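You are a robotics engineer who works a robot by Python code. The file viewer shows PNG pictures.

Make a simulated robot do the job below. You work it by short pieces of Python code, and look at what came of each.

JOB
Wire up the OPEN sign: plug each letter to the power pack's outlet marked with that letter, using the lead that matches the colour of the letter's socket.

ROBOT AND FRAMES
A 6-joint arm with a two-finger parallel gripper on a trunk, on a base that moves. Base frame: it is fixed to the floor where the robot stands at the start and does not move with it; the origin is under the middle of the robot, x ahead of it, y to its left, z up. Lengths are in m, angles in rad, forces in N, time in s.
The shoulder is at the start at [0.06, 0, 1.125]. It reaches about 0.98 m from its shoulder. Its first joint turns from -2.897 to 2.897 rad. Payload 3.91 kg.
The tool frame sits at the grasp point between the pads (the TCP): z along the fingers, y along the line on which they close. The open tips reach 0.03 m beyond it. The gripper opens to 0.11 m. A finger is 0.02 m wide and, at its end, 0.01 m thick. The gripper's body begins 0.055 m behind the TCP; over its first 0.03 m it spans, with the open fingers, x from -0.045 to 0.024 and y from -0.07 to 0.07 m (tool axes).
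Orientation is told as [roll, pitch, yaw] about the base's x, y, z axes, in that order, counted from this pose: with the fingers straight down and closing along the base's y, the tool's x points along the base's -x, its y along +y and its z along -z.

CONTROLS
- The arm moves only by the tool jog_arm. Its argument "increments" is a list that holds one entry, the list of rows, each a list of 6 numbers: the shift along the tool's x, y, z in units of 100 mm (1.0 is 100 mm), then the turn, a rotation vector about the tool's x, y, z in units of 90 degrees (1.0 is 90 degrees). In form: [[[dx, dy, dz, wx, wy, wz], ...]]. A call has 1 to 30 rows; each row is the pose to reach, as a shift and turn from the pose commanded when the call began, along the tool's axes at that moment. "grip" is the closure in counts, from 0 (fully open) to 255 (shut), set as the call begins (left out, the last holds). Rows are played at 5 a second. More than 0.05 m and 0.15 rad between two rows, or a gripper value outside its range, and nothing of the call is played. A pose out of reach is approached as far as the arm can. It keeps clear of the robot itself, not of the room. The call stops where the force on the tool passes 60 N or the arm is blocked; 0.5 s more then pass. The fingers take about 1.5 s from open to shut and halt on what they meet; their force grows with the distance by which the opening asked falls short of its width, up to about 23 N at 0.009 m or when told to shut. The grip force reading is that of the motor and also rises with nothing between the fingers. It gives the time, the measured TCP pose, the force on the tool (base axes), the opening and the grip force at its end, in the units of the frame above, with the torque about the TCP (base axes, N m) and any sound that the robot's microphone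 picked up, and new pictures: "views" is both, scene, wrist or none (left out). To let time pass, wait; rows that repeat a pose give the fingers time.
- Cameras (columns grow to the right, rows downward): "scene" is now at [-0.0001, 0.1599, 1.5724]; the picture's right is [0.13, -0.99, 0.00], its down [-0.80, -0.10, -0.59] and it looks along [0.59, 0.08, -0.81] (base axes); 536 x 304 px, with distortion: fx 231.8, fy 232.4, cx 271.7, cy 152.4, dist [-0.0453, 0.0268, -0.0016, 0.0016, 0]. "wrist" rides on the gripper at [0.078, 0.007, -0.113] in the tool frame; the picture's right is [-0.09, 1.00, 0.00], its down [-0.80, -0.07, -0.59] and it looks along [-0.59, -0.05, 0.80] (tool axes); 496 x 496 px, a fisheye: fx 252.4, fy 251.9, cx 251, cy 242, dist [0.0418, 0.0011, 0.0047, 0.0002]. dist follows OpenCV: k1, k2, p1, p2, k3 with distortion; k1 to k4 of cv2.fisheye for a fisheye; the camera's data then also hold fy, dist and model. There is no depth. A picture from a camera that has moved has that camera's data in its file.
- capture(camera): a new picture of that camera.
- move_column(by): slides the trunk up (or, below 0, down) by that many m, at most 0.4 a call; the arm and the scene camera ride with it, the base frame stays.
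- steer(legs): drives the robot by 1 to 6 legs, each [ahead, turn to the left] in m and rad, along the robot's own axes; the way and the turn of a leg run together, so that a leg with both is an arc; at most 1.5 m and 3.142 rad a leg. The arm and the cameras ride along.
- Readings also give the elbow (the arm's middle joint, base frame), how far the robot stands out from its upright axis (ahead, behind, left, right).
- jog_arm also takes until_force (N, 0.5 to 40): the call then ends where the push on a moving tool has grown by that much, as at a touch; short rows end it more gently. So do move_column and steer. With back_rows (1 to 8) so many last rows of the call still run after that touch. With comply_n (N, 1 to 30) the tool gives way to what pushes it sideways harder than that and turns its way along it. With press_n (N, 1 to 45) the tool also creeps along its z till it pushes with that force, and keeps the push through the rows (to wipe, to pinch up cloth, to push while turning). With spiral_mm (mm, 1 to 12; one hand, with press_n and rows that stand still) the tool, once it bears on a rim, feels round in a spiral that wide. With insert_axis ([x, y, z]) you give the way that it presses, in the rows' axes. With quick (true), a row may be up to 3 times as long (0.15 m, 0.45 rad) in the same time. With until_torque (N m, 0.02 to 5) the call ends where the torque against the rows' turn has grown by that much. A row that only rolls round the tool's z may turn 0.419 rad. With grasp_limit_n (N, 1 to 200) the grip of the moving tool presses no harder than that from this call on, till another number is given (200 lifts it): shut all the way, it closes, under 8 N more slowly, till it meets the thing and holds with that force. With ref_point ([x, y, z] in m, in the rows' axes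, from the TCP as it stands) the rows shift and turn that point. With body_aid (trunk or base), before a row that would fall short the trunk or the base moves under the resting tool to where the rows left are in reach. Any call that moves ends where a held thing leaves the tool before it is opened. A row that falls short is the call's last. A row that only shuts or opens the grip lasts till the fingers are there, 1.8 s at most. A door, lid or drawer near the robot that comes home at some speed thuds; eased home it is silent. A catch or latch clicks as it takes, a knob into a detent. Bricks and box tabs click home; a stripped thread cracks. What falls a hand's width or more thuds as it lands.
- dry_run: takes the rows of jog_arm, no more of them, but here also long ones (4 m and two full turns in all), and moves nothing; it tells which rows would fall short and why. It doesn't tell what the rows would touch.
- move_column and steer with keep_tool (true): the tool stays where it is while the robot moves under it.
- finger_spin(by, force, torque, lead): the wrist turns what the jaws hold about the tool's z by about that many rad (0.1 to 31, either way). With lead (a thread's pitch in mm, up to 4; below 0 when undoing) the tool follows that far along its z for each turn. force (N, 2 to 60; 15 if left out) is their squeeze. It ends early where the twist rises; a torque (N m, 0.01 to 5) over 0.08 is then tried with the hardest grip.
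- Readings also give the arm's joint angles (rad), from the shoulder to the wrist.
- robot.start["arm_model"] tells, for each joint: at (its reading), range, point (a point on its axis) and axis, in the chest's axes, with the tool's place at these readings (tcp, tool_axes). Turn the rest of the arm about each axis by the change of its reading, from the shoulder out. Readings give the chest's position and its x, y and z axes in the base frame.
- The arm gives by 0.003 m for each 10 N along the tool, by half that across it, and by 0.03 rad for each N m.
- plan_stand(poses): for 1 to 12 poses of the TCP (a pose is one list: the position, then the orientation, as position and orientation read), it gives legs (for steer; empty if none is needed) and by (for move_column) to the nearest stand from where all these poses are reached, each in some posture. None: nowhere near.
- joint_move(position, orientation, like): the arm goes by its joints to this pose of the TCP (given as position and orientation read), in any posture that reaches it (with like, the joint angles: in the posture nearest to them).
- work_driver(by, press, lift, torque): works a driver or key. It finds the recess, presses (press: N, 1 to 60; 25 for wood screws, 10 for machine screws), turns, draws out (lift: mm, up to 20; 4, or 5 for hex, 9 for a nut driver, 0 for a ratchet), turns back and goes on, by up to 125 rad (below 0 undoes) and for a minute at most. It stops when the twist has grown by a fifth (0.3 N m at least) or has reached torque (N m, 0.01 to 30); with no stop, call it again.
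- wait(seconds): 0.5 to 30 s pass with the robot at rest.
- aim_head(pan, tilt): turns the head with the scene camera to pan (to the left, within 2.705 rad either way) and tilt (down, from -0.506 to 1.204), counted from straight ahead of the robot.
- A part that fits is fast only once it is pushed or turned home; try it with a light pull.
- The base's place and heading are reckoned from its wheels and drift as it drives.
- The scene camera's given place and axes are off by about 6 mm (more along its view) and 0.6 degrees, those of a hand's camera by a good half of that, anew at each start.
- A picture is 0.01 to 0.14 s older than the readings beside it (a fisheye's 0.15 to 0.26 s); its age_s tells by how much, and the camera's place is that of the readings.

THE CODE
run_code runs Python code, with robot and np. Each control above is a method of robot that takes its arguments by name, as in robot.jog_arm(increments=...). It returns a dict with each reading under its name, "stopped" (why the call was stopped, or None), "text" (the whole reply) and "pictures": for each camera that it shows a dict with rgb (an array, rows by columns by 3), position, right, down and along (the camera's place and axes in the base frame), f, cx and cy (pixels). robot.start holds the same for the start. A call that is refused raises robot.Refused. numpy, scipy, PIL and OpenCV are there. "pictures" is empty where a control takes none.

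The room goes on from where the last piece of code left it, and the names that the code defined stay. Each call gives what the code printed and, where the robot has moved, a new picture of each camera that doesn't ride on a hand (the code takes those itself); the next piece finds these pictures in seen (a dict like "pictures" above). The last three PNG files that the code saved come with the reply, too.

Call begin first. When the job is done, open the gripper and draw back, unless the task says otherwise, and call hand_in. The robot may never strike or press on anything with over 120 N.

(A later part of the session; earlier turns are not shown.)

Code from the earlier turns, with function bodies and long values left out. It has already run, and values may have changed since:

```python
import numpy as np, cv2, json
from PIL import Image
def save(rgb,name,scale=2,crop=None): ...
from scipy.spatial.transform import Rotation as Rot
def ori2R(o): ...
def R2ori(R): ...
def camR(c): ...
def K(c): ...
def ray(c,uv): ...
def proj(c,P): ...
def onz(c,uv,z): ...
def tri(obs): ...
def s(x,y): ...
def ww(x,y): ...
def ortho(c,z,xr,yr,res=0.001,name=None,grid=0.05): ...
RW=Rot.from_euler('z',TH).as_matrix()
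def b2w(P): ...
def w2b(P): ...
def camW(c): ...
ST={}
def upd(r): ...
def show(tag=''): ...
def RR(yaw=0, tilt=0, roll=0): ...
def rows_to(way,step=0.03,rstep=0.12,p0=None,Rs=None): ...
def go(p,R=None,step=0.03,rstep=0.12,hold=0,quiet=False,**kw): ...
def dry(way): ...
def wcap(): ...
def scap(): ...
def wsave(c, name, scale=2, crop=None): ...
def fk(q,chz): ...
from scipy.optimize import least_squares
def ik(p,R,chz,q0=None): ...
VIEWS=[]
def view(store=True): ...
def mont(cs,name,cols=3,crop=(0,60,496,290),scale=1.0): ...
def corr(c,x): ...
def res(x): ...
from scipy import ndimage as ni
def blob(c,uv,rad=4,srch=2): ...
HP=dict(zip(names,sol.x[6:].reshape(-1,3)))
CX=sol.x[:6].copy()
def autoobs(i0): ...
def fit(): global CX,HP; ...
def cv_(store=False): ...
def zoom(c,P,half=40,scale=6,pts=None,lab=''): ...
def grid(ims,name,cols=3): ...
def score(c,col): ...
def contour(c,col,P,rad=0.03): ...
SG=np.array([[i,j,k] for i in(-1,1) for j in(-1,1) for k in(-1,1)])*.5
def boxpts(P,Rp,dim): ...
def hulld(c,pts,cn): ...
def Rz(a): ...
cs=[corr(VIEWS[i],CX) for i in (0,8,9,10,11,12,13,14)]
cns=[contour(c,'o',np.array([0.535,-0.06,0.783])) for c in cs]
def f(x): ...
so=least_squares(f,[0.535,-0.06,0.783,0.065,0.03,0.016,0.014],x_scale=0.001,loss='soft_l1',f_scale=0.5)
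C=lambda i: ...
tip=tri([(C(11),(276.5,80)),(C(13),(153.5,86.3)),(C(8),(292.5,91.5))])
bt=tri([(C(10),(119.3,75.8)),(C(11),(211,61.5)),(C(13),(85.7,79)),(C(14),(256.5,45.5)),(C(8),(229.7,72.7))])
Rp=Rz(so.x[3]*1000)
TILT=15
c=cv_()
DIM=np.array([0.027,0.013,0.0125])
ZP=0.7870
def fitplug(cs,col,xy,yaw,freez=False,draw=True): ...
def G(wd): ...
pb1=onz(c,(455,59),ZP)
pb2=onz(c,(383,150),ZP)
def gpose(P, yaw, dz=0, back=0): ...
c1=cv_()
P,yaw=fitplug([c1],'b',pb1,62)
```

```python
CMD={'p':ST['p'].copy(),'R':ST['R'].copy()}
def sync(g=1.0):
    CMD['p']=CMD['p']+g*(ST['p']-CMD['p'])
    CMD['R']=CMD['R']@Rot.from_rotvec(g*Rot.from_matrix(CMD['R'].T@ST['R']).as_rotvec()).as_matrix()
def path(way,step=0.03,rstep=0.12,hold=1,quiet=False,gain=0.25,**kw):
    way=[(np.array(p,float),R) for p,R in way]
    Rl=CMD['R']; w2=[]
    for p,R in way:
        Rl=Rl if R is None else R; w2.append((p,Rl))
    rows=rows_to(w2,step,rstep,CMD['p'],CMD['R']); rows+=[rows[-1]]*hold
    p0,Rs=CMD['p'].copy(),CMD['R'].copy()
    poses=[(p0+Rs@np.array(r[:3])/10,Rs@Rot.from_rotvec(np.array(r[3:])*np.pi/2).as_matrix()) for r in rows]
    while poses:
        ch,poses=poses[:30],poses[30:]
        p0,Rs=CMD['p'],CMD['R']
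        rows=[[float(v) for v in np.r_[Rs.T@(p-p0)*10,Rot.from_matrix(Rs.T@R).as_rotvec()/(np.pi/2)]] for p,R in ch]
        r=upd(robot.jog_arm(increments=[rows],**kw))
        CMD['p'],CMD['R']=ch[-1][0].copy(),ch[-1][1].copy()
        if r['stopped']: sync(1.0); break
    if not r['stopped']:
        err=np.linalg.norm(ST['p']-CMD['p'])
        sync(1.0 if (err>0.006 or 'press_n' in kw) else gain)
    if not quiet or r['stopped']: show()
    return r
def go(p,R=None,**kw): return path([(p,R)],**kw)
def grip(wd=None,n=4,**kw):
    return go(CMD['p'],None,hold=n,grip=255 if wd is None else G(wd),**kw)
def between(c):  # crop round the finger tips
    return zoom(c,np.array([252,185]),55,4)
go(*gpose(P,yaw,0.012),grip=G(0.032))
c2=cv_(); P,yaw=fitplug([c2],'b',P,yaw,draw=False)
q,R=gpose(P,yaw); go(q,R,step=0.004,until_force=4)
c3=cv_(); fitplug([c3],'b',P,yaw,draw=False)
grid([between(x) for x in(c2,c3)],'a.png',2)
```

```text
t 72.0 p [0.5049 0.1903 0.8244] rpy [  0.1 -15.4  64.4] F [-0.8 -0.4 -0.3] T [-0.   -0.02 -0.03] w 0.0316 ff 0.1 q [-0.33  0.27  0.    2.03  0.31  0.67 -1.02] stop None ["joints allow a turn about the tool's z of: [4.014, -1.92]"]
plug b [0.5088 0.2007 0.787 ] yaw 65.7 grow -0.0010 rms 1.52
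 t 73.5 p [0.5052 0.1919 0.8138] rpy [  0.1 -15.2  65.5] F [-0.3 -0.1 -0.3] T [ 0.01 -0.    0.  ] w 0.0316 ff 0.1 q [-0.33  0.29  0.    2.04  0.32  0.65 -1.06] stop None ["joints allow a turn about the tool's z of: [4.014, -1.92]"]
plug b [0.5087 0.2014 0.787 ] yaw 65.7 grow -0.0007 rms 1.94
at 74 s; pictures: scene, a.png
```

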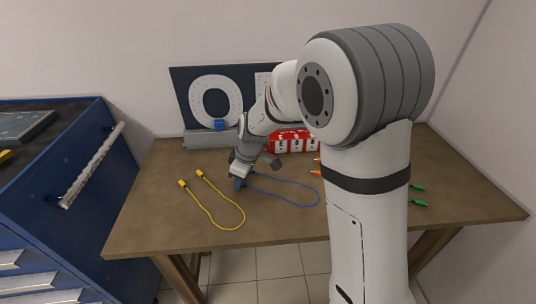

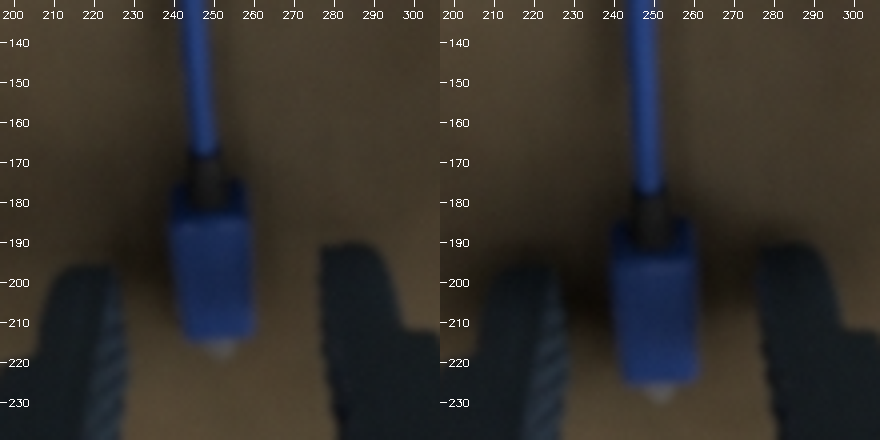

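```python
grip(None,5)
c4=cv_(); show()
go(CMD['p']+[0,0,0.04],step=0.01)
c5=cv_(); show()
def bright(im,g=1.8): return np.clip(im.astype(float)*g,0,255).astype(np.uint8)
grid([bright(zoom(x,np.array([252,200]),45,5)) for x in(c3,c4,c5)],'a.png',3)
```

```text
t 75.7 p [0.5053 0.1919 0.8136] rpy [  0.1 -15.2  65.5] F [ 0.3 -0.1  0.9] T [0.   0.01 0.  ] w 0.0121 ff 23.1 q [-0.33  0.3   0.    2.04  0.32  0.65 -1.06] stop None ['mean force: [-0.11, 0.13, 0.02]', "joints allow a turn about the tool's z of: [4.014, -1.92]"]
 t 76.2 p [0.5053 0.1919 0.8136] rpy [  0.1 -15.2  65.5] F [ 0.2  1.2 -0.3] T [ 0.03 -0.01  0.03] w 0.0121 ff 22.8 q [-0.33  0.3   0.    2.04  0.32  0.65 -1.06] stop None ['mean force: [0.01, -0.12, -0.21]']
 t 77.6 p [0.5044 0.1918 0.8538] rpy [  0.1 -15.2  65.6] F [0.1 0.5 0. ] T [ 0.03 -0.04 -0.02] w 0.0121 ff 23.7 q [-0.33  0.24  0.    1.99  0.28  0.75 -1.01] stop None ["joints allow a turn about the tool's z of: [4.014, -1.92]"]
 t 78.1 p [0.5044 0.1919 0.8534] rpy [  0.1 -15.2  65.5] F [-0.7 -0.6  0.1] T [ 0.04 -0.01  0.01] w 0.0121 ff 22.8 q [-0.33  0.24  0.    1.99  0.28  0.75 -1.01] stop None ['mean force: [-0.42, -0.32, 0.34]']
at 78 s; pictures: scene, a.png
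```

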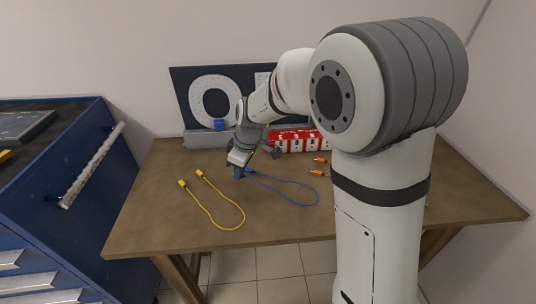

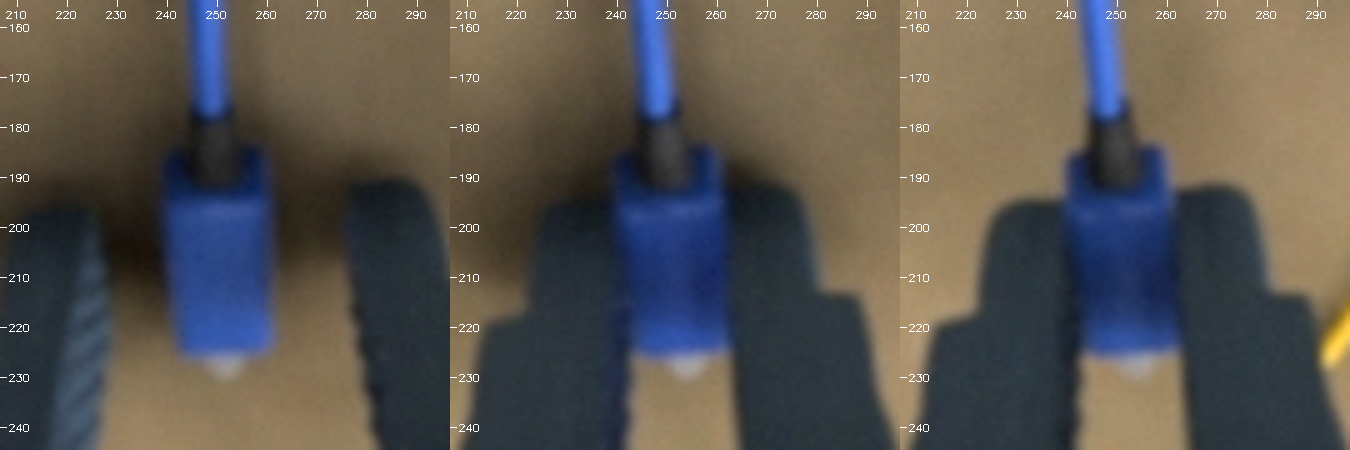

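```python
MP=np.mean([c['tR'].T@(c['position']-c['tp']) for c in VIEWS],0)
MR=Rot.from_matrix([c['tR'].T@camR(c) for c in VIEWS]).mean().as_matrix()
def camAt(c,p,R):
    c2=dict(c); c2['position']=p+R@MP; c2['right'],c2['down'],c2['along']=(R@MR).T
    return corr(c2,CX)
print(MP)
cg=camAt(c4,np.array([0.5053,0.1919,0.8133]),RR(65.5,15))
a=onz(cg,(254,230.3),ZP+0.0025); b=onz(cg,(253.5,225.2),ZP+0.0063); r_=onz(cg,(251,193.5),ZP+0.0063)
for v in (a,b,r_): print((v-[0.5053,0.1919,0.8133])@Rz(65.5))
```

```text
[ 0.0788  0.0064 -0.1129]
[ 0.0275 -0.0003 -0.0238]
[ 0.0178  0.     -0.02  ]
[-0.0101  0.0007 -0.02  ]
at 78 s; pictures: none, as the robot has not moved
```

```python
YS=-0.3; RI=RR(YS,TILT); NS=Rz(YS)@[1,0,0]
TIP=np.array([0.0272,-0.0002,-0.0263])
def pre(k,gap): return HP[k]-gap*NS-Rz(YS)@TIP
def align(k,name='a.png'):
    c=cv_()
    cc=camAt(c,CMD['p'],CMD['R'])
    u0=proj(c,HP[k])[0]; uv=blob(c,u0,4,3)
    o,d=ray(cc,uv); H=o+d*(HP[k][0]-o[0])/d[0]
    tip=CMD['p']+Rz(YS)@TIP
    print('hole px',uv,'pred',u0,'hole-tip (seen)',(H-tip)*1000,' (by pose)',(HP[k]-(ST['p']+Rz(YS)@TIP))*1000)
    Image.fromarray(np.hstack([bright(zoom(cc,np.array([252,215]),40,6,[tip+[0,0,0.0025],H]),1.5),np.array(Image.fromarray(c['rgb']).resize((480,480)))])).save(name)
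    return H-tip
path([([0.53,0.21,0.906],RR(45,TILT)),(pre('b',0.04),RI)],step=0.02,rstep=0.1)
go(pre('b',0.010),RI,step=0.008)
d=align('b')
```

```text
t 81.0 p [0.6292 0.2627 0.9053] rpy [ -0.  -15.3  -0.2] F [-0.8  0.1 -0.3] T [ 0.    0.01 -0.01] w 0.0121 ff 22.9 q [-0.48  0.49  0.    1.46 -0.15  0.97  0.55] stop None ["joints allow a turn about the tool's z of: [2.443, -3.491]"]
 t 82.2 p [0.6603 0.2604 0.9044] rpy [  0.1 -14.7  -0.2] F [ 1.   0.2 -0.5] T [-0.01 -0.02  0.06] w 0.0121 ff 22.5 q [-0.45  0.56  0.    1.34 -0.13  1.02  0.51] stop None ["joints allow a turn about the tool's z of: [2.443, -3.491]"]
hole px [254.9346 236.4447] pred [254.9187 237.3642] hole-tip (seen) [ 9.8441 -0.0294  0.2492]  (by pose) [9.4647 0.9354 1.1838]
at 83 s; pictures: scene, a.png
```

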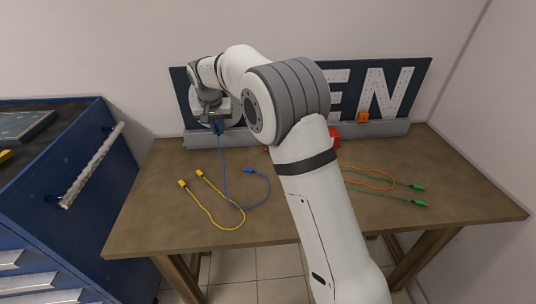

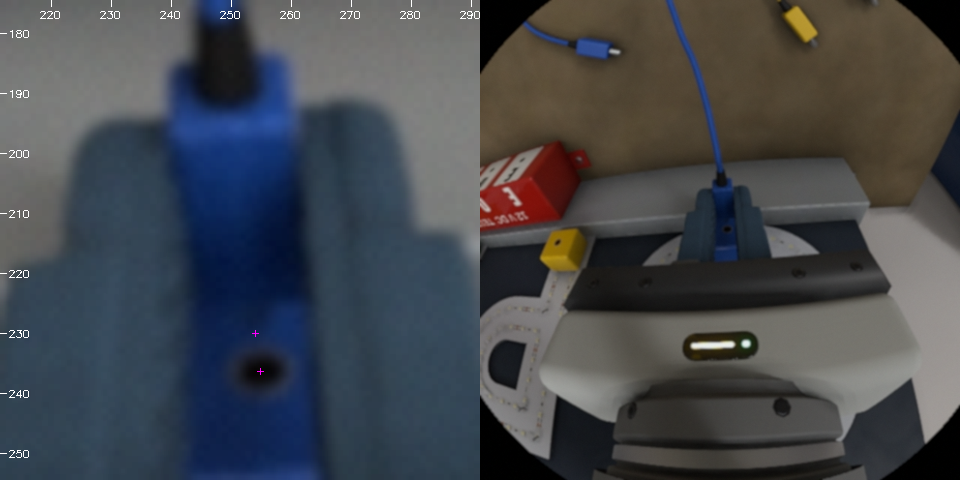

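```python
def depth(k): return round(float((ST['p']+Rz(YS)@TIP-HP[k])@NS*1000),1)
go(CMD['p']+[0,0,0.0004]+NS*0.007,RI,step=0.004)
for i in range(4):
    r=go(CMD['p']+NS*0.0035,RI,step=0.0012,until_force=6,hold=2,gain=0)
    print('depth',depth('b'))
    if r['stopped']: break
c=cv_(); show()
Image.fromarray(bright(zoom(c,np.array([252,215]),40,6),1.5)).save('a.png')
```

```text
t 83.5 p [0.6673 0.2604 0.9055] rpy [  0.1 -14.8  -0.1] F [-0.  -0.2  0.3] T [ 0.02 -0.   -0.02] w 0.0121 ff 22.9 q [-0.44  0.57  0.    1.31 -0.13  1.03  0.5 ] stop None ["joints allow a turn about the tool's z of: [2.443, -3.491]"]
 t 84.5 p [0.6671 0.2614 0.9072] rpy [  0.1 -14.9  -0.1] F [ 0.1 -0.   1.1] T [ 0.01 -0.04 -0.02] w 0.0121 ff 22.8 q [-0.44  0.57  0.    1.31 -0.13  1.03  0.5 ] stop stopped in row 2: the force on the tool changed by as much as was asked; the commanded pose now lies on the row's line, as far along as the tool got ["joints allow a turn about the tool's z of: [2.443, -3.491]", "stopped in row 2: the force on the tool changed by as much as was asked; the commanded pose now lies on the row's line, as far along as the tool got"]
depth -2.5
 t 85.0 p [0.6671 0.2614 0.9072] rpy [  0.1 -14.9  -0.1] F [ 0.2 -0.1  1.1] T [-0.01 -0.04 -0.03] w 0.0121 ff 22.6 q [-0.44  0.57  0.    1.31 -0.13  1.03  0.5 ] stop None ['mean force: [0.18, -0.49, 0.76]']
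at 85 s; pictures: scene, a.png
```

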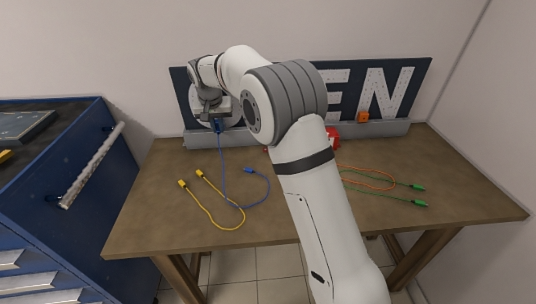

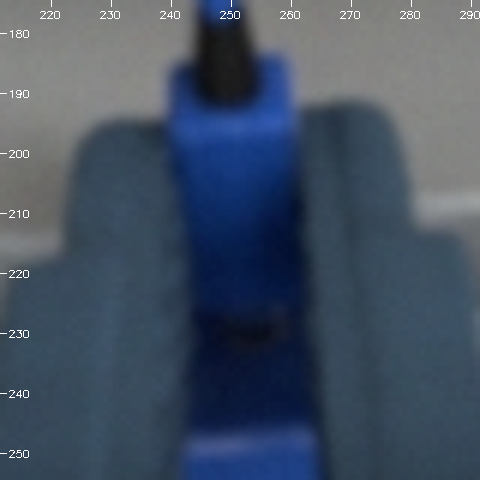

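```python
def mf():
    r=ST['r']
    for k in r:
        if 'mean' in k: return (np.array(r[k])@RW).round(2)
print(ST['r'].keys())
def feel(k,n,st=0.0007,lim=8):
    for i in range(n):
        r=go(CMD['p']+NS*st,RI,hold=4,gain=0,quiet=True)
        F=mf(); print('depth',depth(k),'cmd',round(float((CMD['p']+Rz(YS)@TIP-HP[k])@NS*1000),1),'p',ST['p'],'F',F,'T',ST['T'].round(2),[l for l in r['text'].split('\n') if 'sound' in l or 'click' in l])
        if r['stopped'] or np.linalg.norm(F)>lim: break
feel('b',6)
```

```text
dict_keys(['stopped', 'text', 'clock', 'position', 'orientation', 'ft_force', 'mean force', 'ft_torque', 'width', 'finger_force', 'joint angles', 'elbow', 'trunk travel left (down, up)', 'robot x, y, heading', 'stands out', 'chest position', 'chest axes', 'head pan, tilt', 'pictures'])
depth -2.1 cmd -1.8 p [0.6676 0.2613 0.9071] F [-1.84 -0.1   2.4 ] T [0.04 0.   0.  ] []
depth -1.3 cmd -1.1 p [0.6683 0.2613 0.9078] F [-0.87 -0.66  1.9 ] T [ 0.02 -0.05  0.01] []
depth -0.9 cmd -0.4 p [0.6687 0.2613 0.908 ] F [-2.74 -0.13  1.11] T [ 0.02 -0.02  0.01] []
depth -0.9 cmd 0.3 p [0.6687 0.2613 0.908 ] F [-2.52 -0.35  0.68] T [-0.02  0.08 -0.04] []
depth -0.4 cmd 1.0 p [0.6693 0.2607 0.9057] F [-3.98  0.23  0.48] T [-0.    0.08 -0.01] []
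depth -0.0 cmd 1.7 p [0.6696 0.2607 0.9057] F [-5.36  0.09  1.83] T [ 0.02  0.09 -0.01] []
at 92 s; pictures: scene
```

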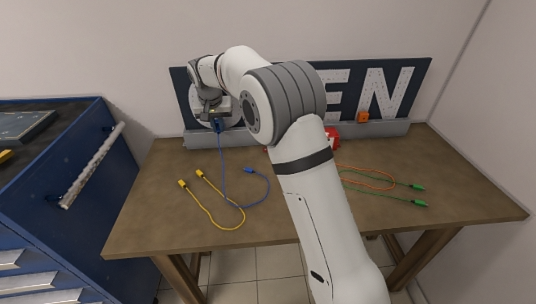

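```python
feel('b',9,0.001,12)
c=cv_(); show()
Image.fromarray(bright(zoom(c,np.array([252,215]),40,6),1.8)).save('a.png')
```

```text
depth 1.5 cmd 2.7 p [0.6712 0.2612 0.9069] F [-6.37  0.09  2.06] T [0.03 0.12 0.02] []
depth 2.0 cmd 3.7 p [0.6716 0.2612 0.907 ] F [-8.14  0.16  2.61] T [ 0.    0.15 -0.01] []
depth 2.1 cmd 4.7 p [0.6717 0.2612 0.907 ] F [-8.41  0.2   2.64] T [ 0.01  0.15 -0.01] []
depth 2.1 cmd 5.7 p [0.6717 0.2614 0.907 ] F [-9.78  0.58  2.45] T [0.01 0.18 0.  ] []
depth 3.9 cmd 6.7 p [0.6735 0.2614 0.9064] F [-11.78  -1.78   3.16] T [-0.04  0.25 -0.03] []
 t 97.6 p [0.6735 0.2614 0.9064] rpy [ -0.2 -14.7  -0.2] F [-11.7  -1.    3.3] T [-0.04  0.24 -0.06] w 0.0121 ff 23.3 q [-0.44  0.6   0.    1.27 -0.13  1.05  0.5 ] stop None ['mean force: [-10.04, -6.87, 2.88]']
at 98 s; pictures: scene, a.png
```

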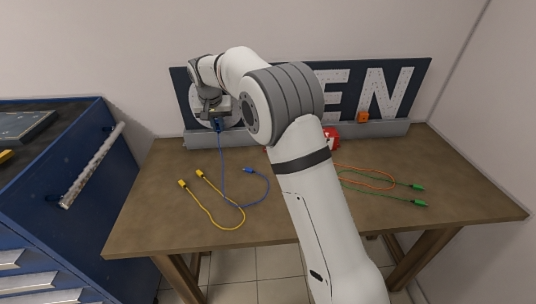

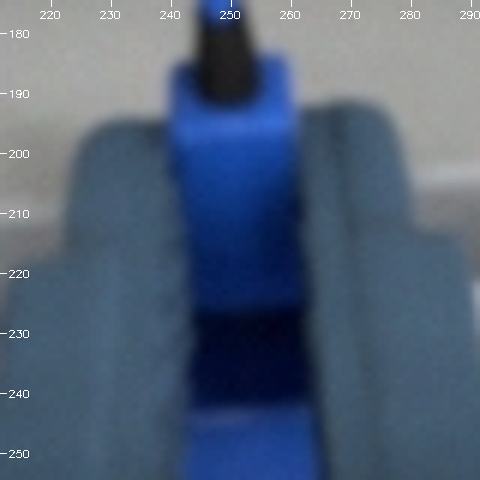

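```python
go(CMD['p']+[0,-0.0002,0.0005],RI,hold=4,gain=0,quiet=True); print(mf())
feel('b',10,0.001,19)
c=cv_(); show()
Image.fromarray(bright(zoom(c,np.array([252,215]),40,6),1.8)).save('a.png')
```

```text
[-10.51   0.56   2.98]
depth 5.9 cmd 7.7 p [0.6755 0.2615 0.9058] F [-9.07 -0.95  0.76] T [-0.03  0.2  -0.03] []
depth 6.8 cmd 8.7 p [0.6765 0.261  0.9062] F [-9.35 -1.79  2.35] T [-0.04  0.2  -0.07] []
depth 7.0 cmd 9.7 p [0.6766 0.2621 0.9062] F [-9.12  0.55  0.29] T [ 0.02  0.21 -0.02] []
depth 7.1 cmd 10.7 p [0.6768 0.2622 0.9062] F [-11.62   0.56   0.6 ] T [0.   0.24 0.01] []
depth 7.2 cmd 11.7 p [0.6768 0.2623 0.9063] F [-14.56  -1.45   0.1 ] T [0.02 0.31 0.01] []
depth 7.2 cmd 12.7 p [0.6768 0.2623 0.9063] F [-17.09  -1.76   2.02] T [-0.06  0.34  0.  ] []
depth 7.3 cmd 7.3 p [0.677  0.2623 0.9063] F [-19.78  -1.57   0.14] T [-0.05  0.39 -0.04] []
 t 106.9 p [0.677  0.2623 0.9063] rpy [ -0.2 -14.2  -0.1] F [-20.3  -0.8   0.6] T [-0.04  0.39 -0.04] w 0.0121 ff 22.7 q [-0.44  0.61  0.    1.25 -0.12  1.07  0.49] stop None ['mean force: [-16.67, -10.8, 0.34]']
at 107 s; pictures: scene, a.png
```

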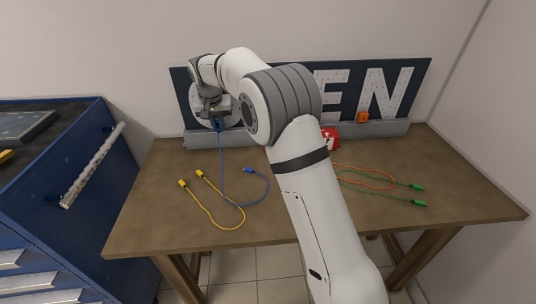

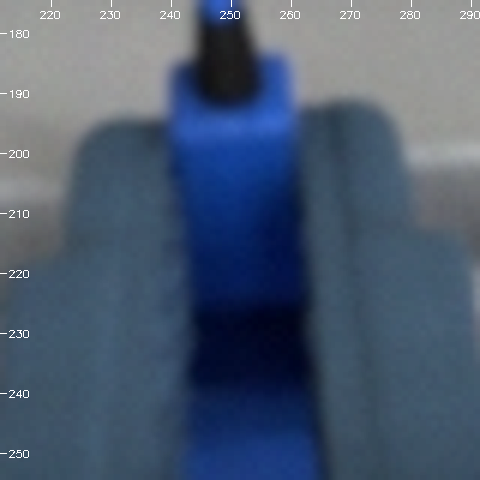

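```python
CMD['p']=CMD['p']+NS*0.0064; CMD['R']=RI
def step(d,k,hold=4):
    p=CMD['p']+d; r=go(p,RI,hold=hold,gain=0,quiet=True,step=0.003)
    if not r['stopped']: CMD['p']=p;CMD['R']=RI
    F=mf(); print('depth',depth(k),'cmd',round(float((CMD['p']+Rz(YS)@TIP-HP[k])@NS*1000),1),'F',F,r['stopped'] or '',[l for l in r['text'].split('\n') if 'sound' in l or 'click' in l or 'heard' in l])
    return F
step(-NS*0.0065,'b'); step(-NS*0.001,'b'); step(NS*0.0015,'b')
grip(0.028,3)
go(CMD['p']+[-0.01,0,0.045],RI,step=0.01)
go([0.66,0.215,0.93],RR(55,10),grip=G(0.07))
c=cv_()
tipP=HP['b']-NS*0.002
Image.fromarray(np.hstack([bright(zoom(c,tipP,40,6),1.5),np.array(Image.fromarray(c['rgb']).resize((480,480)))])).save('a.png')
```

```text
depth 6.9 cmd 7.2 F [-3.56  0.24  1.19]  []
depth 6.8 cmd 6.2 F [-0.46 -0.24  0.95]  []
depth 6.9 cmd 7.7 F [-2.56  0.17  0.34]  []
 t 112.0 p [0.6776 0.261  0.9067] rpy [ -0.2 -15.   -0.3] F [ 1.   1.  -0.7] T [ 0.02 -0.01  0.01] w 0.028 ff 0.1 q [-0.44  0.6   0.    1.26 -0.13  1.04  0.49] stop None ['mean force: [-0.79, -0.29, 0.07]', "joints allow a turn about the tool's z of: [2.443, -3.491]"]
 t 113.5 p [0.6682 0.2606 0.9513] rpy [ -0.2 -15.   -0.3] F [-0.2  0.8  0. ] T [-0.02 -0.02 -0.01] w 0.028 ff 0.0 q [-0.44  0.56  0.    1.22 -0.13  1.13  0.49] stop None ["joints allow a turn about the tool's z of: [2.443, -3.491]"]
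 t 115.7 p [0.6604 0.2148 0.9287] rpy [  0.2 -10.1  54.9] F [0.3 1.1 0.2] T [-0.02  0.03  0.02] w 0.0703 ff 0.0 q [-0.31  0.55  0.    1.28  0.12  1.18 -0.68] stop None ["joints allow a turn about the tool's z of: [3.665, -2.269]"]
at 116 s; pictures: scene, a.png
```

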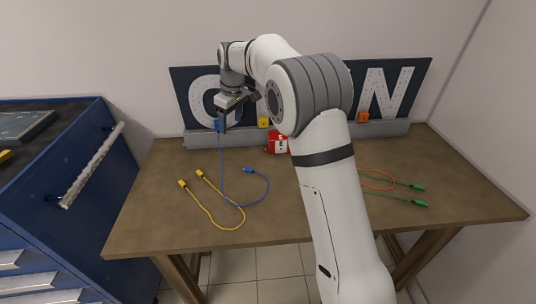

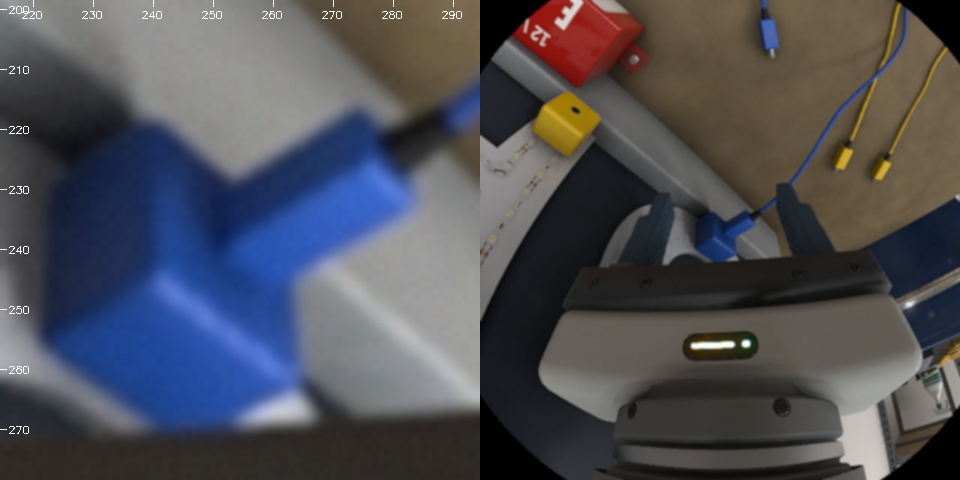

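```python
go([0.61,0.215,0.94],RR(55,10),step=0.012,grip=G(0.045))
go(*gpose(pb2,62,0.06,-0.02))
c1=cv_(); P,yaw=fitplug([c1],'b',pb2,62); wsave(c1,'b.png',2,(0,0,496,300))
```

```text
t 117.6 p [0.6107 0.2147 0.9382] rpy [ -0.  -10.1  54.7] F [ 0.  -0.4 -0.3] T [0.01 0.   0.  ] w 0.0453 ff 0.0 q [-0.34  0.42  0.    1.46  0.12  1.12 -0.66] stop None ["joints allow a turn about the tool's z of: [3.665, -2.269]"]
 t 119.0 p [0.5703 0.1793 0.8739] rpy [ -0.2 -15.1  62.1] F [-0.2 -0.4  0.2] T [ 0.02 -0.    0.01] w 0.0453 ff 0.0 q [-0.27  0.33  0.    1.79  0.25  0.85 -0.96] stop None ["joints allow a turn about the tool's z of: [3.84, -1.92]"]
plug b [0.5655 0.1685 0.787 ] yaw 63.7 grow -0.0003 rms 0.83
at 120 s; pictures: scene, a.png, b.png
```

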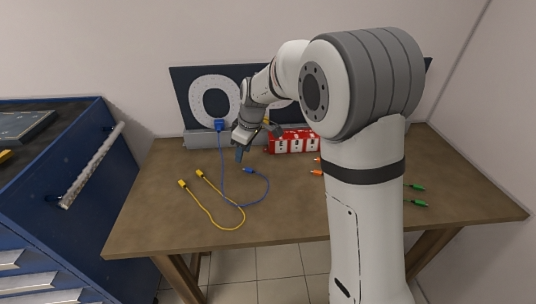

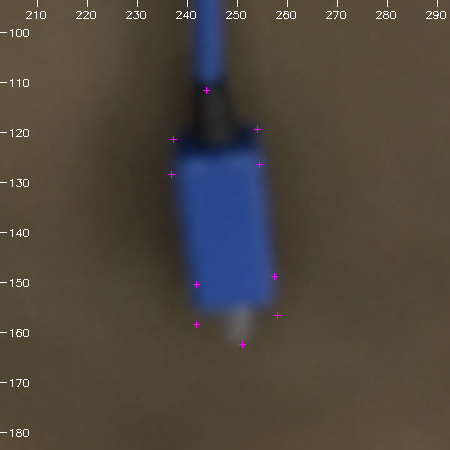

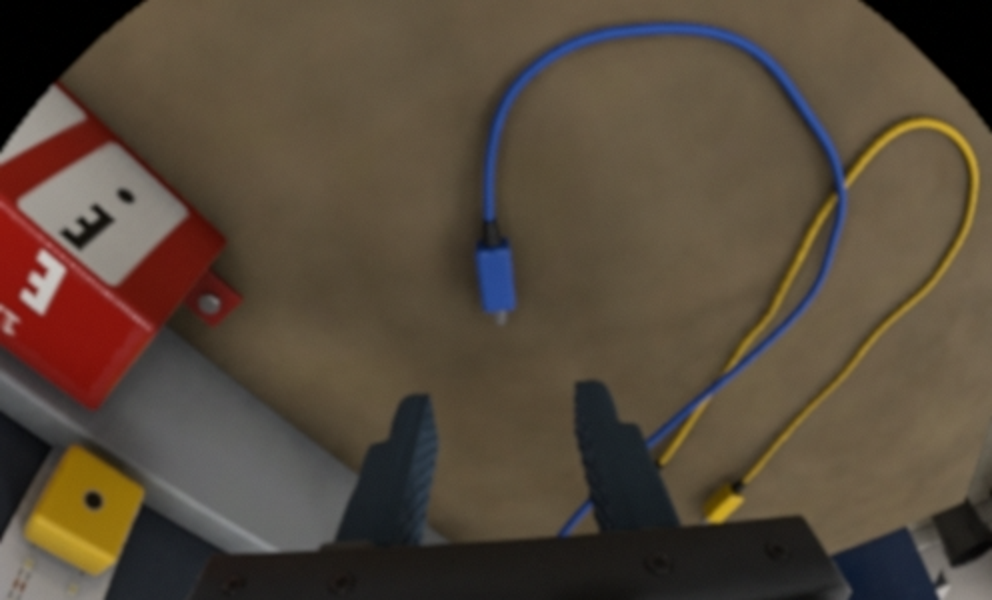

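```python
def path(way,step=0.03,rstep=0.12,hold=1,quiet=False,gain=0.25,**kw):
    Rl=CMD['R']; w2=[]
    for p,R in way:
        Rl=Rl if R is None else R; w2.append((np.array(p,float),Rl))
    rows=rows_to(w2,step,rstep,CMD['p'],CMD['R']); rows+=[rows[-1]]*hold
    p0,Rs=CMD['p'].copy(),CMD['R'].copy()
    poses=[(p0+Rs@np.array(r[:3])/10,Rs@Rot.from_rotvec(np.array(r[3:])*np.pi/2).as_matrix()) for r in rows]
    while poses:
        ch,poses=poses[:30],poses[30:]
        p0,Rs=CMD['p'],CMD['R']
        rows=[[float(v) for v in np.r_[Rs.T@(p-p0)*10,Rot.from_matrix(Rs.T@R).as_rotvec()/(np.pi/2)]] for p,R in ch]
        r=upd(robot.jog_arm(increments=[rows],**kw))
        CMD['p'],CMD['R']=ch[-1][0].copy(),ch[-1][1].copy()
        if r['stopped']: sync(1.0); break
    if not r['stopped'] and gain>0:
        err=np.linalg.norm(ST['p']-CMD['p'])
        if err>0.006: print('!! off by',err)
        sync(1.0 if err>0.006 else gain)
    if not quiet or r['stopped']: show()
    return r
def pick(P,yaw,col,op=0.032):
    global TIP
    r=go(*gpose(P,yaw,0.014),grip=G(op),step=0.012,until_force=5,quiet=True)
    if r['stopped']: return False
    c2=cv_(); P2,yaw2=fitplug([c2],col,P,yaw,draw=False)
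    if np.linalg.norm(P2-P)>0.005 or abs(yaw2-yaw)>8:
        print('mismatch'); Image.fromarray(bright(zoom(c2,np.array([252,200]),45,5))).save('a.png'); return False
    P=(P+P2)/2; yaw=(yaw+yaw2)/2
    q,R=gpose(P,yaw); r=go(q,R,step=0.004,until_force=4)
    if r['stopped']: return False
    zs=[ST['p'][2]]
    c3=cv_(); zs.append(ST['p'][2])
    grip(None,4); zs.append(ST['p'][2])
    c4=cv_(); zs.append(CMD['p'][2])
    TIP=np.array([0.0272,-0.0002,ZP-np.mean(zs)]); print('TIP',TIP)
    r=go(CMD['p']+[0,0,0.03],step=0.01)
    c5=cv_()
    grid([bright(zoom(x,np.array([252,200]),45,5),1.6) for x in(c3,c4,c5)],'a.png',3)
    return True
pick(P,yaw,'b')
```

```text
plug b [0.5672 0.1724 0.787 ] yaw 65.2 grow -0.0007 rms 1.50
 t 123.7 p [0.5626 0.1627 0.813 ] rpy [ -0.2 -15.2  64.7] F [-1.  -0.5  0. ] T [ 0.02 -0.    0.01] w 0.0324 ff 0.2 q [-0.24  0.39  0.    1.89  0.31  0.72 -1.11] stop None ["joints allow a turn about the tool's z of: [4.014, -1.92]"]
 t 126.0 p [0.5626 0.1625 0.8126] rpy [ -0.2 -15.2  64.7] F [-0.4  0.3  0.5] T [ 0.02 -0.   -0.05] w 0.0122 ff 22.9 q [-0.24  0.39  0.    1.89  0.31  0.72 -1.11] stop None ['mean force: [-0.08, -0.11, 0.41]', "joints allow a turn about the tool's z of: [4.014, -1.92]"]
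TIP [ 0.0272 -0.0002 -0.0258]
 t 127.7 p [0.5626 0.1611 0.8428] rpy [ -0.2 -15.2  64.7] F [ 0.4 -0.1  0. ] T [-0.02 -0.01 -0.01] w 0.0121 ff 22.5 q [-0.24  0.35  0.    1.86  0.29  0.79 -1.08] stop None ["joints allow a turn about the tool's z of: [4.014, -1.92]"]
at 128 s; pictures: scene, a.png
```

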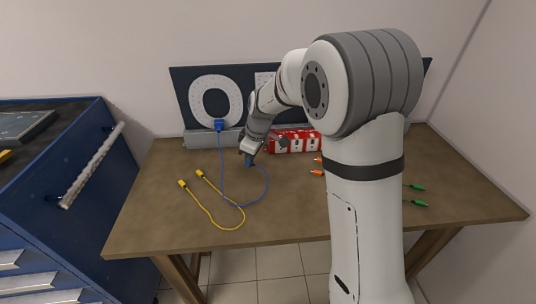

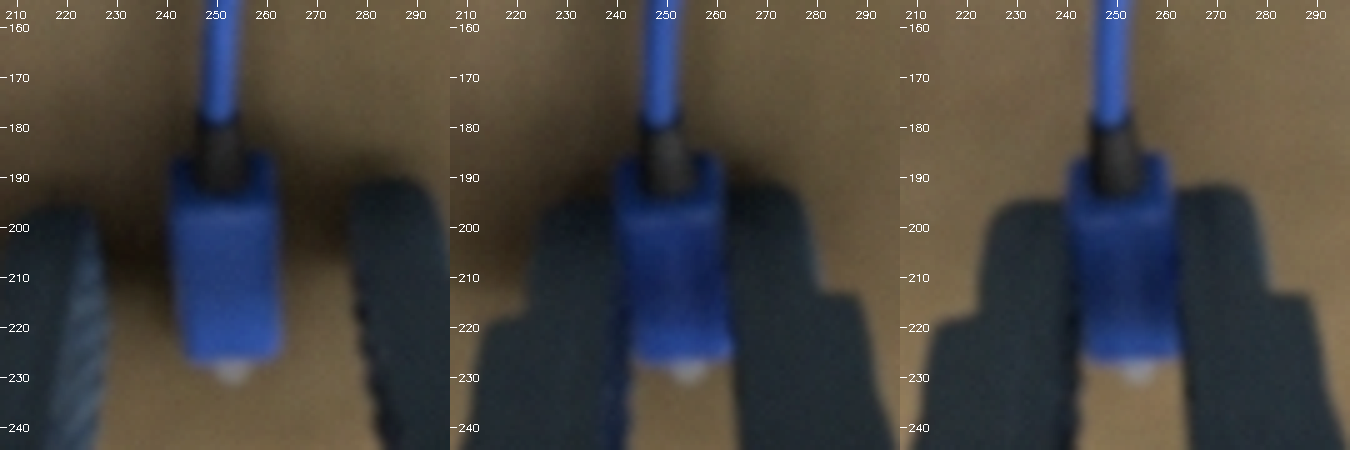

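```python
path([([0.555,0.08,0.85],RR(25,TILT)),(pre('O',0.04)+[0,0,0.005],RI)],step=0.02,rstep=0.1)
go(pre('O',0.012),RI,step=0.008)
d=align('O')
```

```text
t 131.2 p [ 0.5742 -0.0063  0.8375] rpy [ -0.1 -15.1  -0.6] F [-0.6 -0.5  0.4] T [-0.   -0.02 -0.03] w 0.0121 ff 22.4 q [ 0.    0.29  0.    1.97 -0.    0.62  0.01] stop None ["joints allow a turn about the tool's z of: [2.967, -2.967]"]
 t 132.3 p [ 0.6036 -0.006   0.8299] rpy [ -0.1 -15.   -0.6] F [ 0.2  0.1 -0.8] T [-0.03  0.01 -0.03] w 0.0121 ff 23.2 q [ 0.    0.35  0.    1.88 -0.    0.64  0.  ] stop None ["joints allow a turn about the tool's z of: [2.967, -2.967]"]
hole px [256.1804 239.333 ] pred [256.7483 238.95  ] hole-tip (seen) [11.8492  0.6104  1.0197]  (by pose) [11.7564  0.0198  1.4998]
at 133 s; pictures: scene, a.png
```

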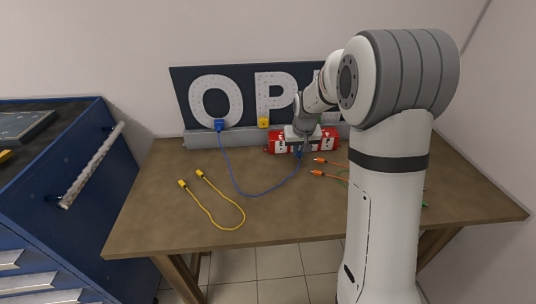

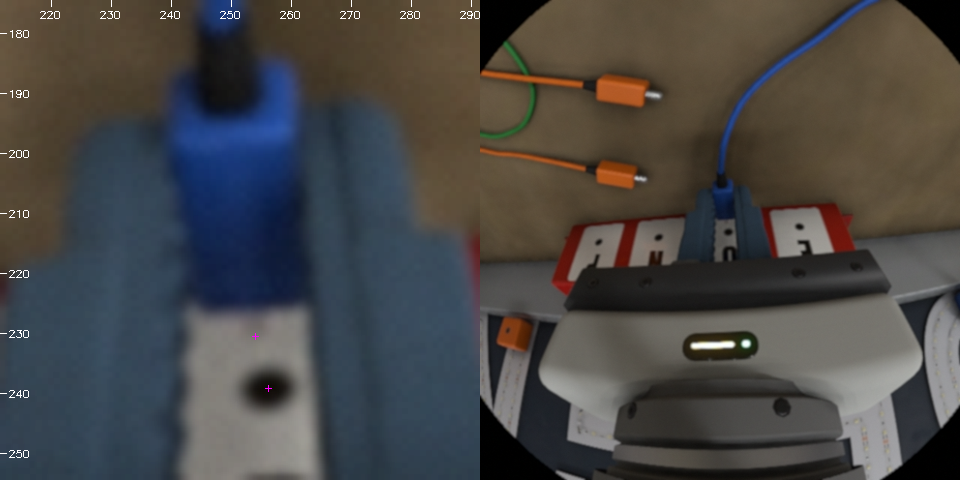

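```python
def insert(k,d):
    log=[]
    step(np.array([0,d[1],d[2]+0.0005])+NS*(d[0]-0.005),k,hold=1+1)
    hist=[]
    adj=np.zeros(3)
    for i in range(24):
        F=step(NS*0.0012+adj,k,hold=3)
        if ST['r']['stopped']: return False
        dp=depth(k); hist.append((dp,-F[0]))
        adj=np.array([0,F[1],F[2]])*0.00012*(np.abs(F)>1.2)
        if dp<1.0 and -F[0]>11: print('blocked on the rim?'); return False
        if -F[0]>18: break
    return hist
def relax(k):
    for i in range(4):
        F=mf()
        if abs(F[0])<1.5: break
        step(NS*F[0]/2.7*0.001,k,hold=3)
def release(k,up=0.045):
    grip(0.026,3,gain=0)
    go(CMD['p']+[-0.008,0,up],RI,step=0.01)
h=insert('O',d)
c=cv_(); Image.fromarray(bright(zoom(c,np.array([252,215]),40,6),1.5)).save('a.png')
```

```text
depth -5.5 cmd -5.0 F [ 0.2  -0.04 -0.61]  []
depth -4.2 cmd -3.8 F [ 0.29  0.15 -0.1 ]  []
depth -2.5 cmd -2.6 F [-0.14  0.13 -0.5 ]  []
depth -2.2 cmd -1.4 F [-1.35 -2.09 -1.25]  []
depth -0.9 cmd -0.2 F [-2.39 -0.05  0.45]  []
depth 0.0 cmd 1.0 F [-3.44  0.43 -0.51]  []
depth 0.5 cmd 2.2 F [-5.23  0.48 -2.  ]  []
depth 0.2 cmd 3.4 F [-6.39  0.44 -0.61]  []
depth 0.6 cmd 4.6 F [-8.16  0.15 -0.37]  []
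depth 2.2 cmd 5.8 F [-10.05   0.63   0.08]  []
depth 2.6 cmd 7.0 F [-11.15  -1.35  -0.1 ]  []
depth 4.9 cmd 8.2 F [-9.21  0.75  0.07]  []
depth 6.8 cmd 9.4 F [-9.06  1.    0.18]  ['heard: snap']
depth 6.7 cmd 10.6 F [-10.2    0.79   0.34]  []
depth 6.8 cmd 11.8 F [-14.45   1.35   0.34]  []
depth 6.8 cmd 13.0 F [-17.07  -0.73   0.75]  []
depth 6.9 cmd 14.2 F [-19.77  -1.04   0.87]  []
at 149 s; pictures: scene, a.png
```

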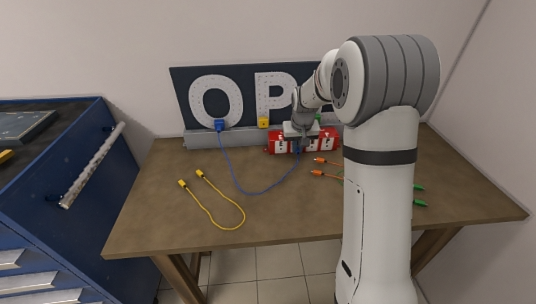

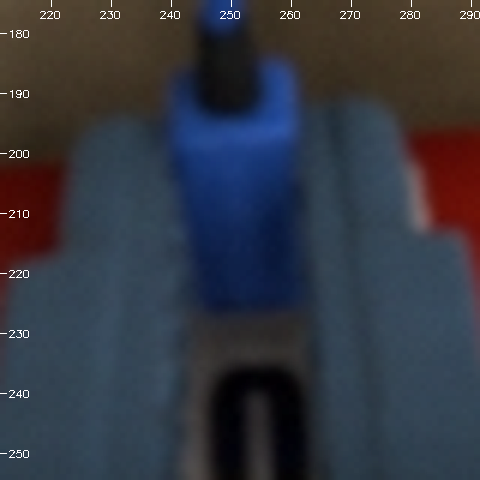

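```python
relax('O'); release('O',0.06)
c=cv_()
print('pack top front edge', [ (lambda o,d:o+d*(0.641-o[0])/d[0])(*ray(C(12),uv)) for uv in[(390,178.5),(116,196)]])
po2=np.array([0.588,-0.085,ZP])
go(*gpose(po2,62,0.075,-0.02),grip=G(0.045),step=0.02)
c1=cv_(); P,yaw=fitplug([c1],'o',po2,65); wsave(c1,'b.png',2,(0,0,496,300))
```

```text
depth 6.5 cmd 6.9 F [-1.64  0.17 -2.52]  []
depth 6.5 cmd 6.3 F [-0.79  0.18 -2.54]  []
 t 152.1 p [ 0.6208 -0.0062  0.8331] rpy [ -0.1 -14.7  -0.3] F [ 0.2  0.1 -0.6] T [ 0.01 -0.03  0.  ] w 0.0259 ff 0.1 q [ 0.    0.39  0.    1.81 -0.    0.68  0.  ] stop None ['mean force: [-0.05, -0.15, -0.73]', "joints allow a turn about the tool's z of: [2.967, -2.967]"]
 t 153.9 p [ 0.6155 -0.0046  0.8921] rpy [ -0.1 -14.7  -0.3] F [-0.5 -0.9 -0.6] T [ 0.02 -0.   -0.02] w 0.0259 ff 0.0 q [ 0.    0.31  0.    1.76 -0.    0.81  0.  ] stop None ["joints allow a turn about the tool's z of: [2.967, -2.967]"]
pack top front edge [array([0.641 , 0.0891, 0.8289]), array([ 0.641 , -0.1554,  0.8248])]
 t 157.0 p [ 0.5922 -0.0748  0.8885] rpy [ -0.2 -14.9  62.4] F [ 0.1 -0.3  0.8] T [-0.   -0.01 -0.01] w 0.0449 ff 0.1 q [ 0.23  0.36  0.    1.7   0.29  1.03 -1.46] stop None ["joints allow a turn about the tool's z of: [4.363, -1.396]"]
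plug o [ 0.5881 -0.08    0.787 ] yaw 67.8 grow -0.0002 rms 0.94
at 157 s; pictures: scene, a.png, b.png
```

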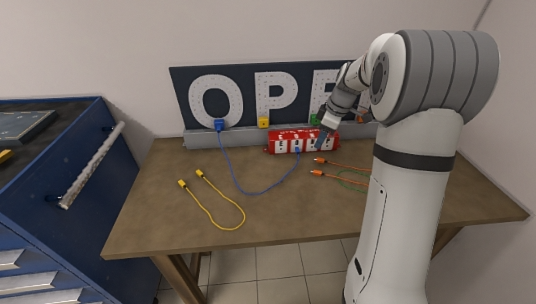

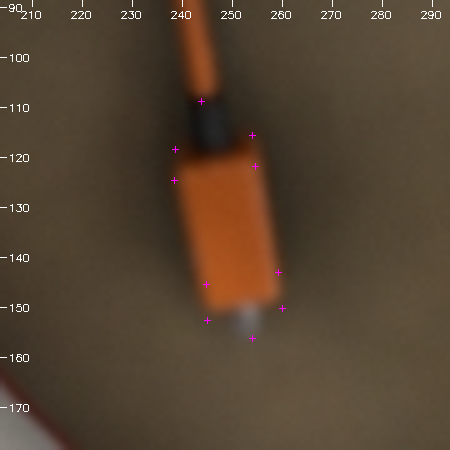

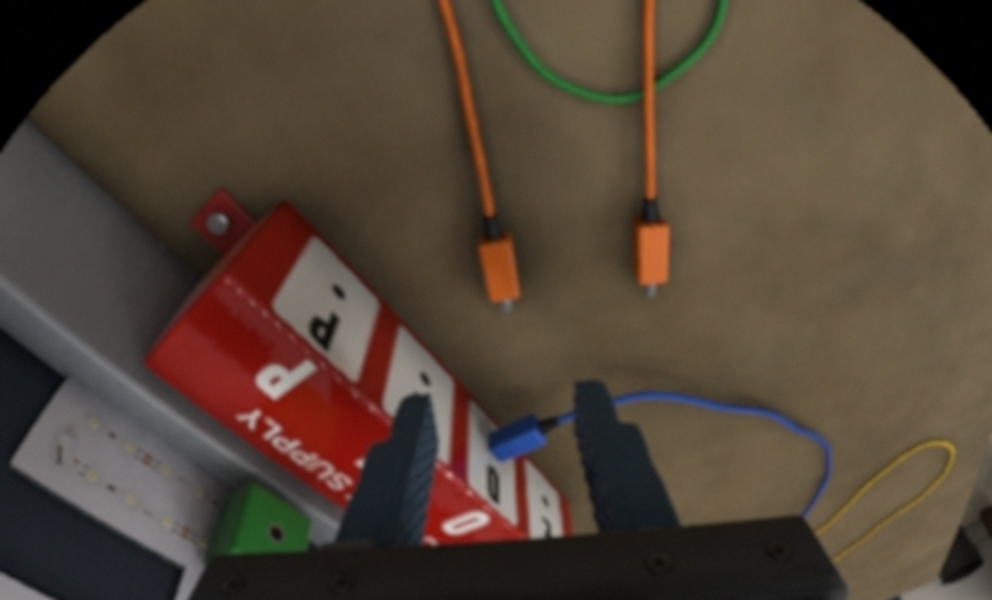

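```python
print([ (lambda o,d:o+d*(0.640-o[0])/d[0])(*ray(c1,uv)) for uv in[(111,138.5),(141.5,101)]])
ok=pick(P,yaw,'o')
```

```text
[array([ 0.64  , -0.1565,  0.8492]), array([ 0.64  , -0.1568,  0.7872])]
plug o [ 0.589  -0.0773  0.787 ] yaw 69.5 grow -0.0005 rms 1.66
 t 162.3 p [ 0.5864 -0.0877  0.8127] rpy [  0.1 -14.8  68.6] F [0.3 0.1 0.3] T [-0.02 -0.02  0.01] w 0.032 ff 0.1 q [ 0.26  0.45  0.    1.78  0.33  0.91 -1.66] stop None ["joints allow a turn about the tool's z of: [4.538, -1.222]"]
 t 164.8 p [ 0.5865 -0.0877  0.8125] rpy [  0.1 -14.8  68.6] F [-0.4 -0.   0.4] T [0.04 0.03 0.01] w 0.0119 ff 23.0 q [ 0.26  0.45  0.    1.78  0.33  0.91 -1.66] stop None ['mean force: [0.12, 0.05, 0.06]', "joints allow a turn about the tool's z of: [4.538, -1.222]"]
TIP [ 0.0272 -0.0002 -0.0257]
 t 166.5 p [ 0.5856 -0.0869  0.8428] rpy [  0.1 -14.8  68.6] F [ 0.1 -0.2 -0.7] T [ 0.   -0.01  0.02] w 0.0119 ff 23.3 q [ 0.26  0.42  0.    1.75  0.31  0.97 -1.64] stop None ["joints allow a turn about the tool's z of: [4.538, -1.222]"]
at 167 s; pictures: scene, a.png
```

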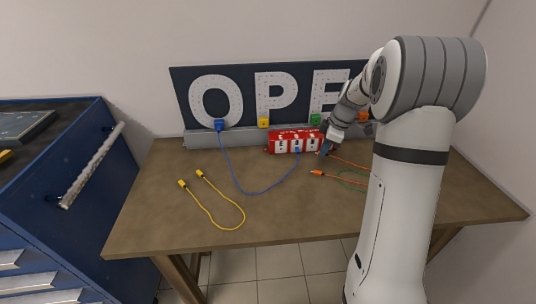

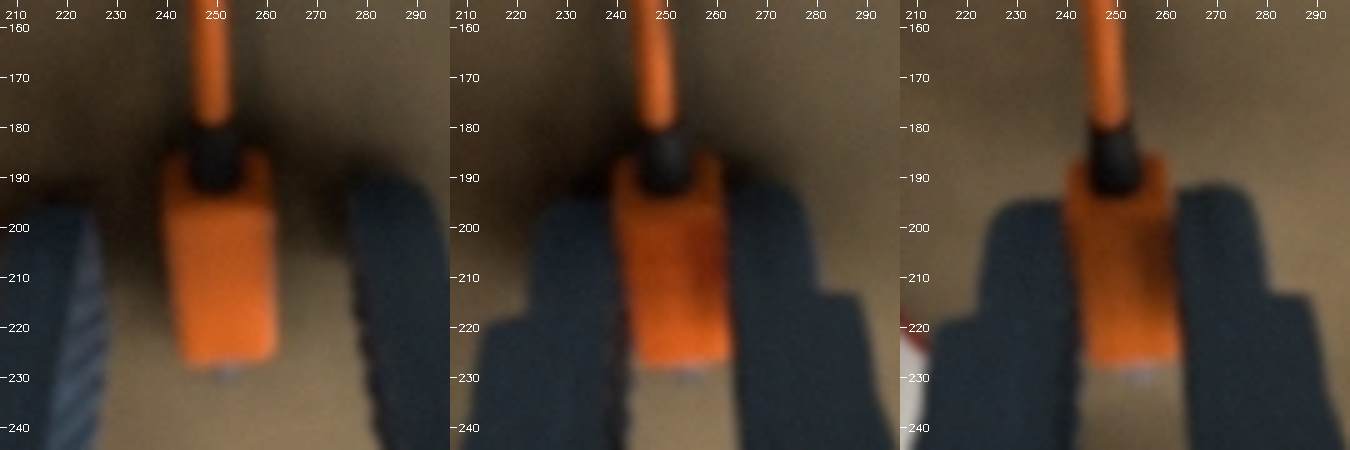

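```python
path([([0.585,-0.10,0.905],RR(62,TILT)),([0.605,-0.17,0.906],RR(35,TILT)),(pre('o',0.04),RI)],step=0.02,rstep=0.1)
go(pre('o',0.012),RI,step=0.008)
d=align('o')
```

```text
t 170.7 p [ 0.6267 -0.26    0.906 ] rpy [  0.3 -15.1  -0.5] F [ 0.9 -0.  -0.2] T [-0.02 -0.01  0.02] w 0.0119 ff 23.1 q [ 0.47  0.47  0.    1.48  0.15  0.96 -0.53] stop None ["joints allow a turn about the tool's z of: [3.491, -2.443]"]
 t 172.1 p [ 0.6551 -0.2617  0.9059] rpy [  0.4 -15.1  -0.3] F [-0.2 -0.4 -0.1] T [-0.01 -0.03 -0.02] w 0.0119 ff 23.1 q [ 0.45  0.54  0.    1.37  0.14  1.   -0.5 ] stop None ["joints allow a turn about the tool's z of: [3.491, -2.443]"]
hole px [256.7724 238.473 ] pred [256.0966 238.3301] hole-tip (seen) [11.9457  1.2073  0.1394]  (by pose) [11.8714  1.1225  0.1627]
at 173 s; pictures: scene, a.png
```

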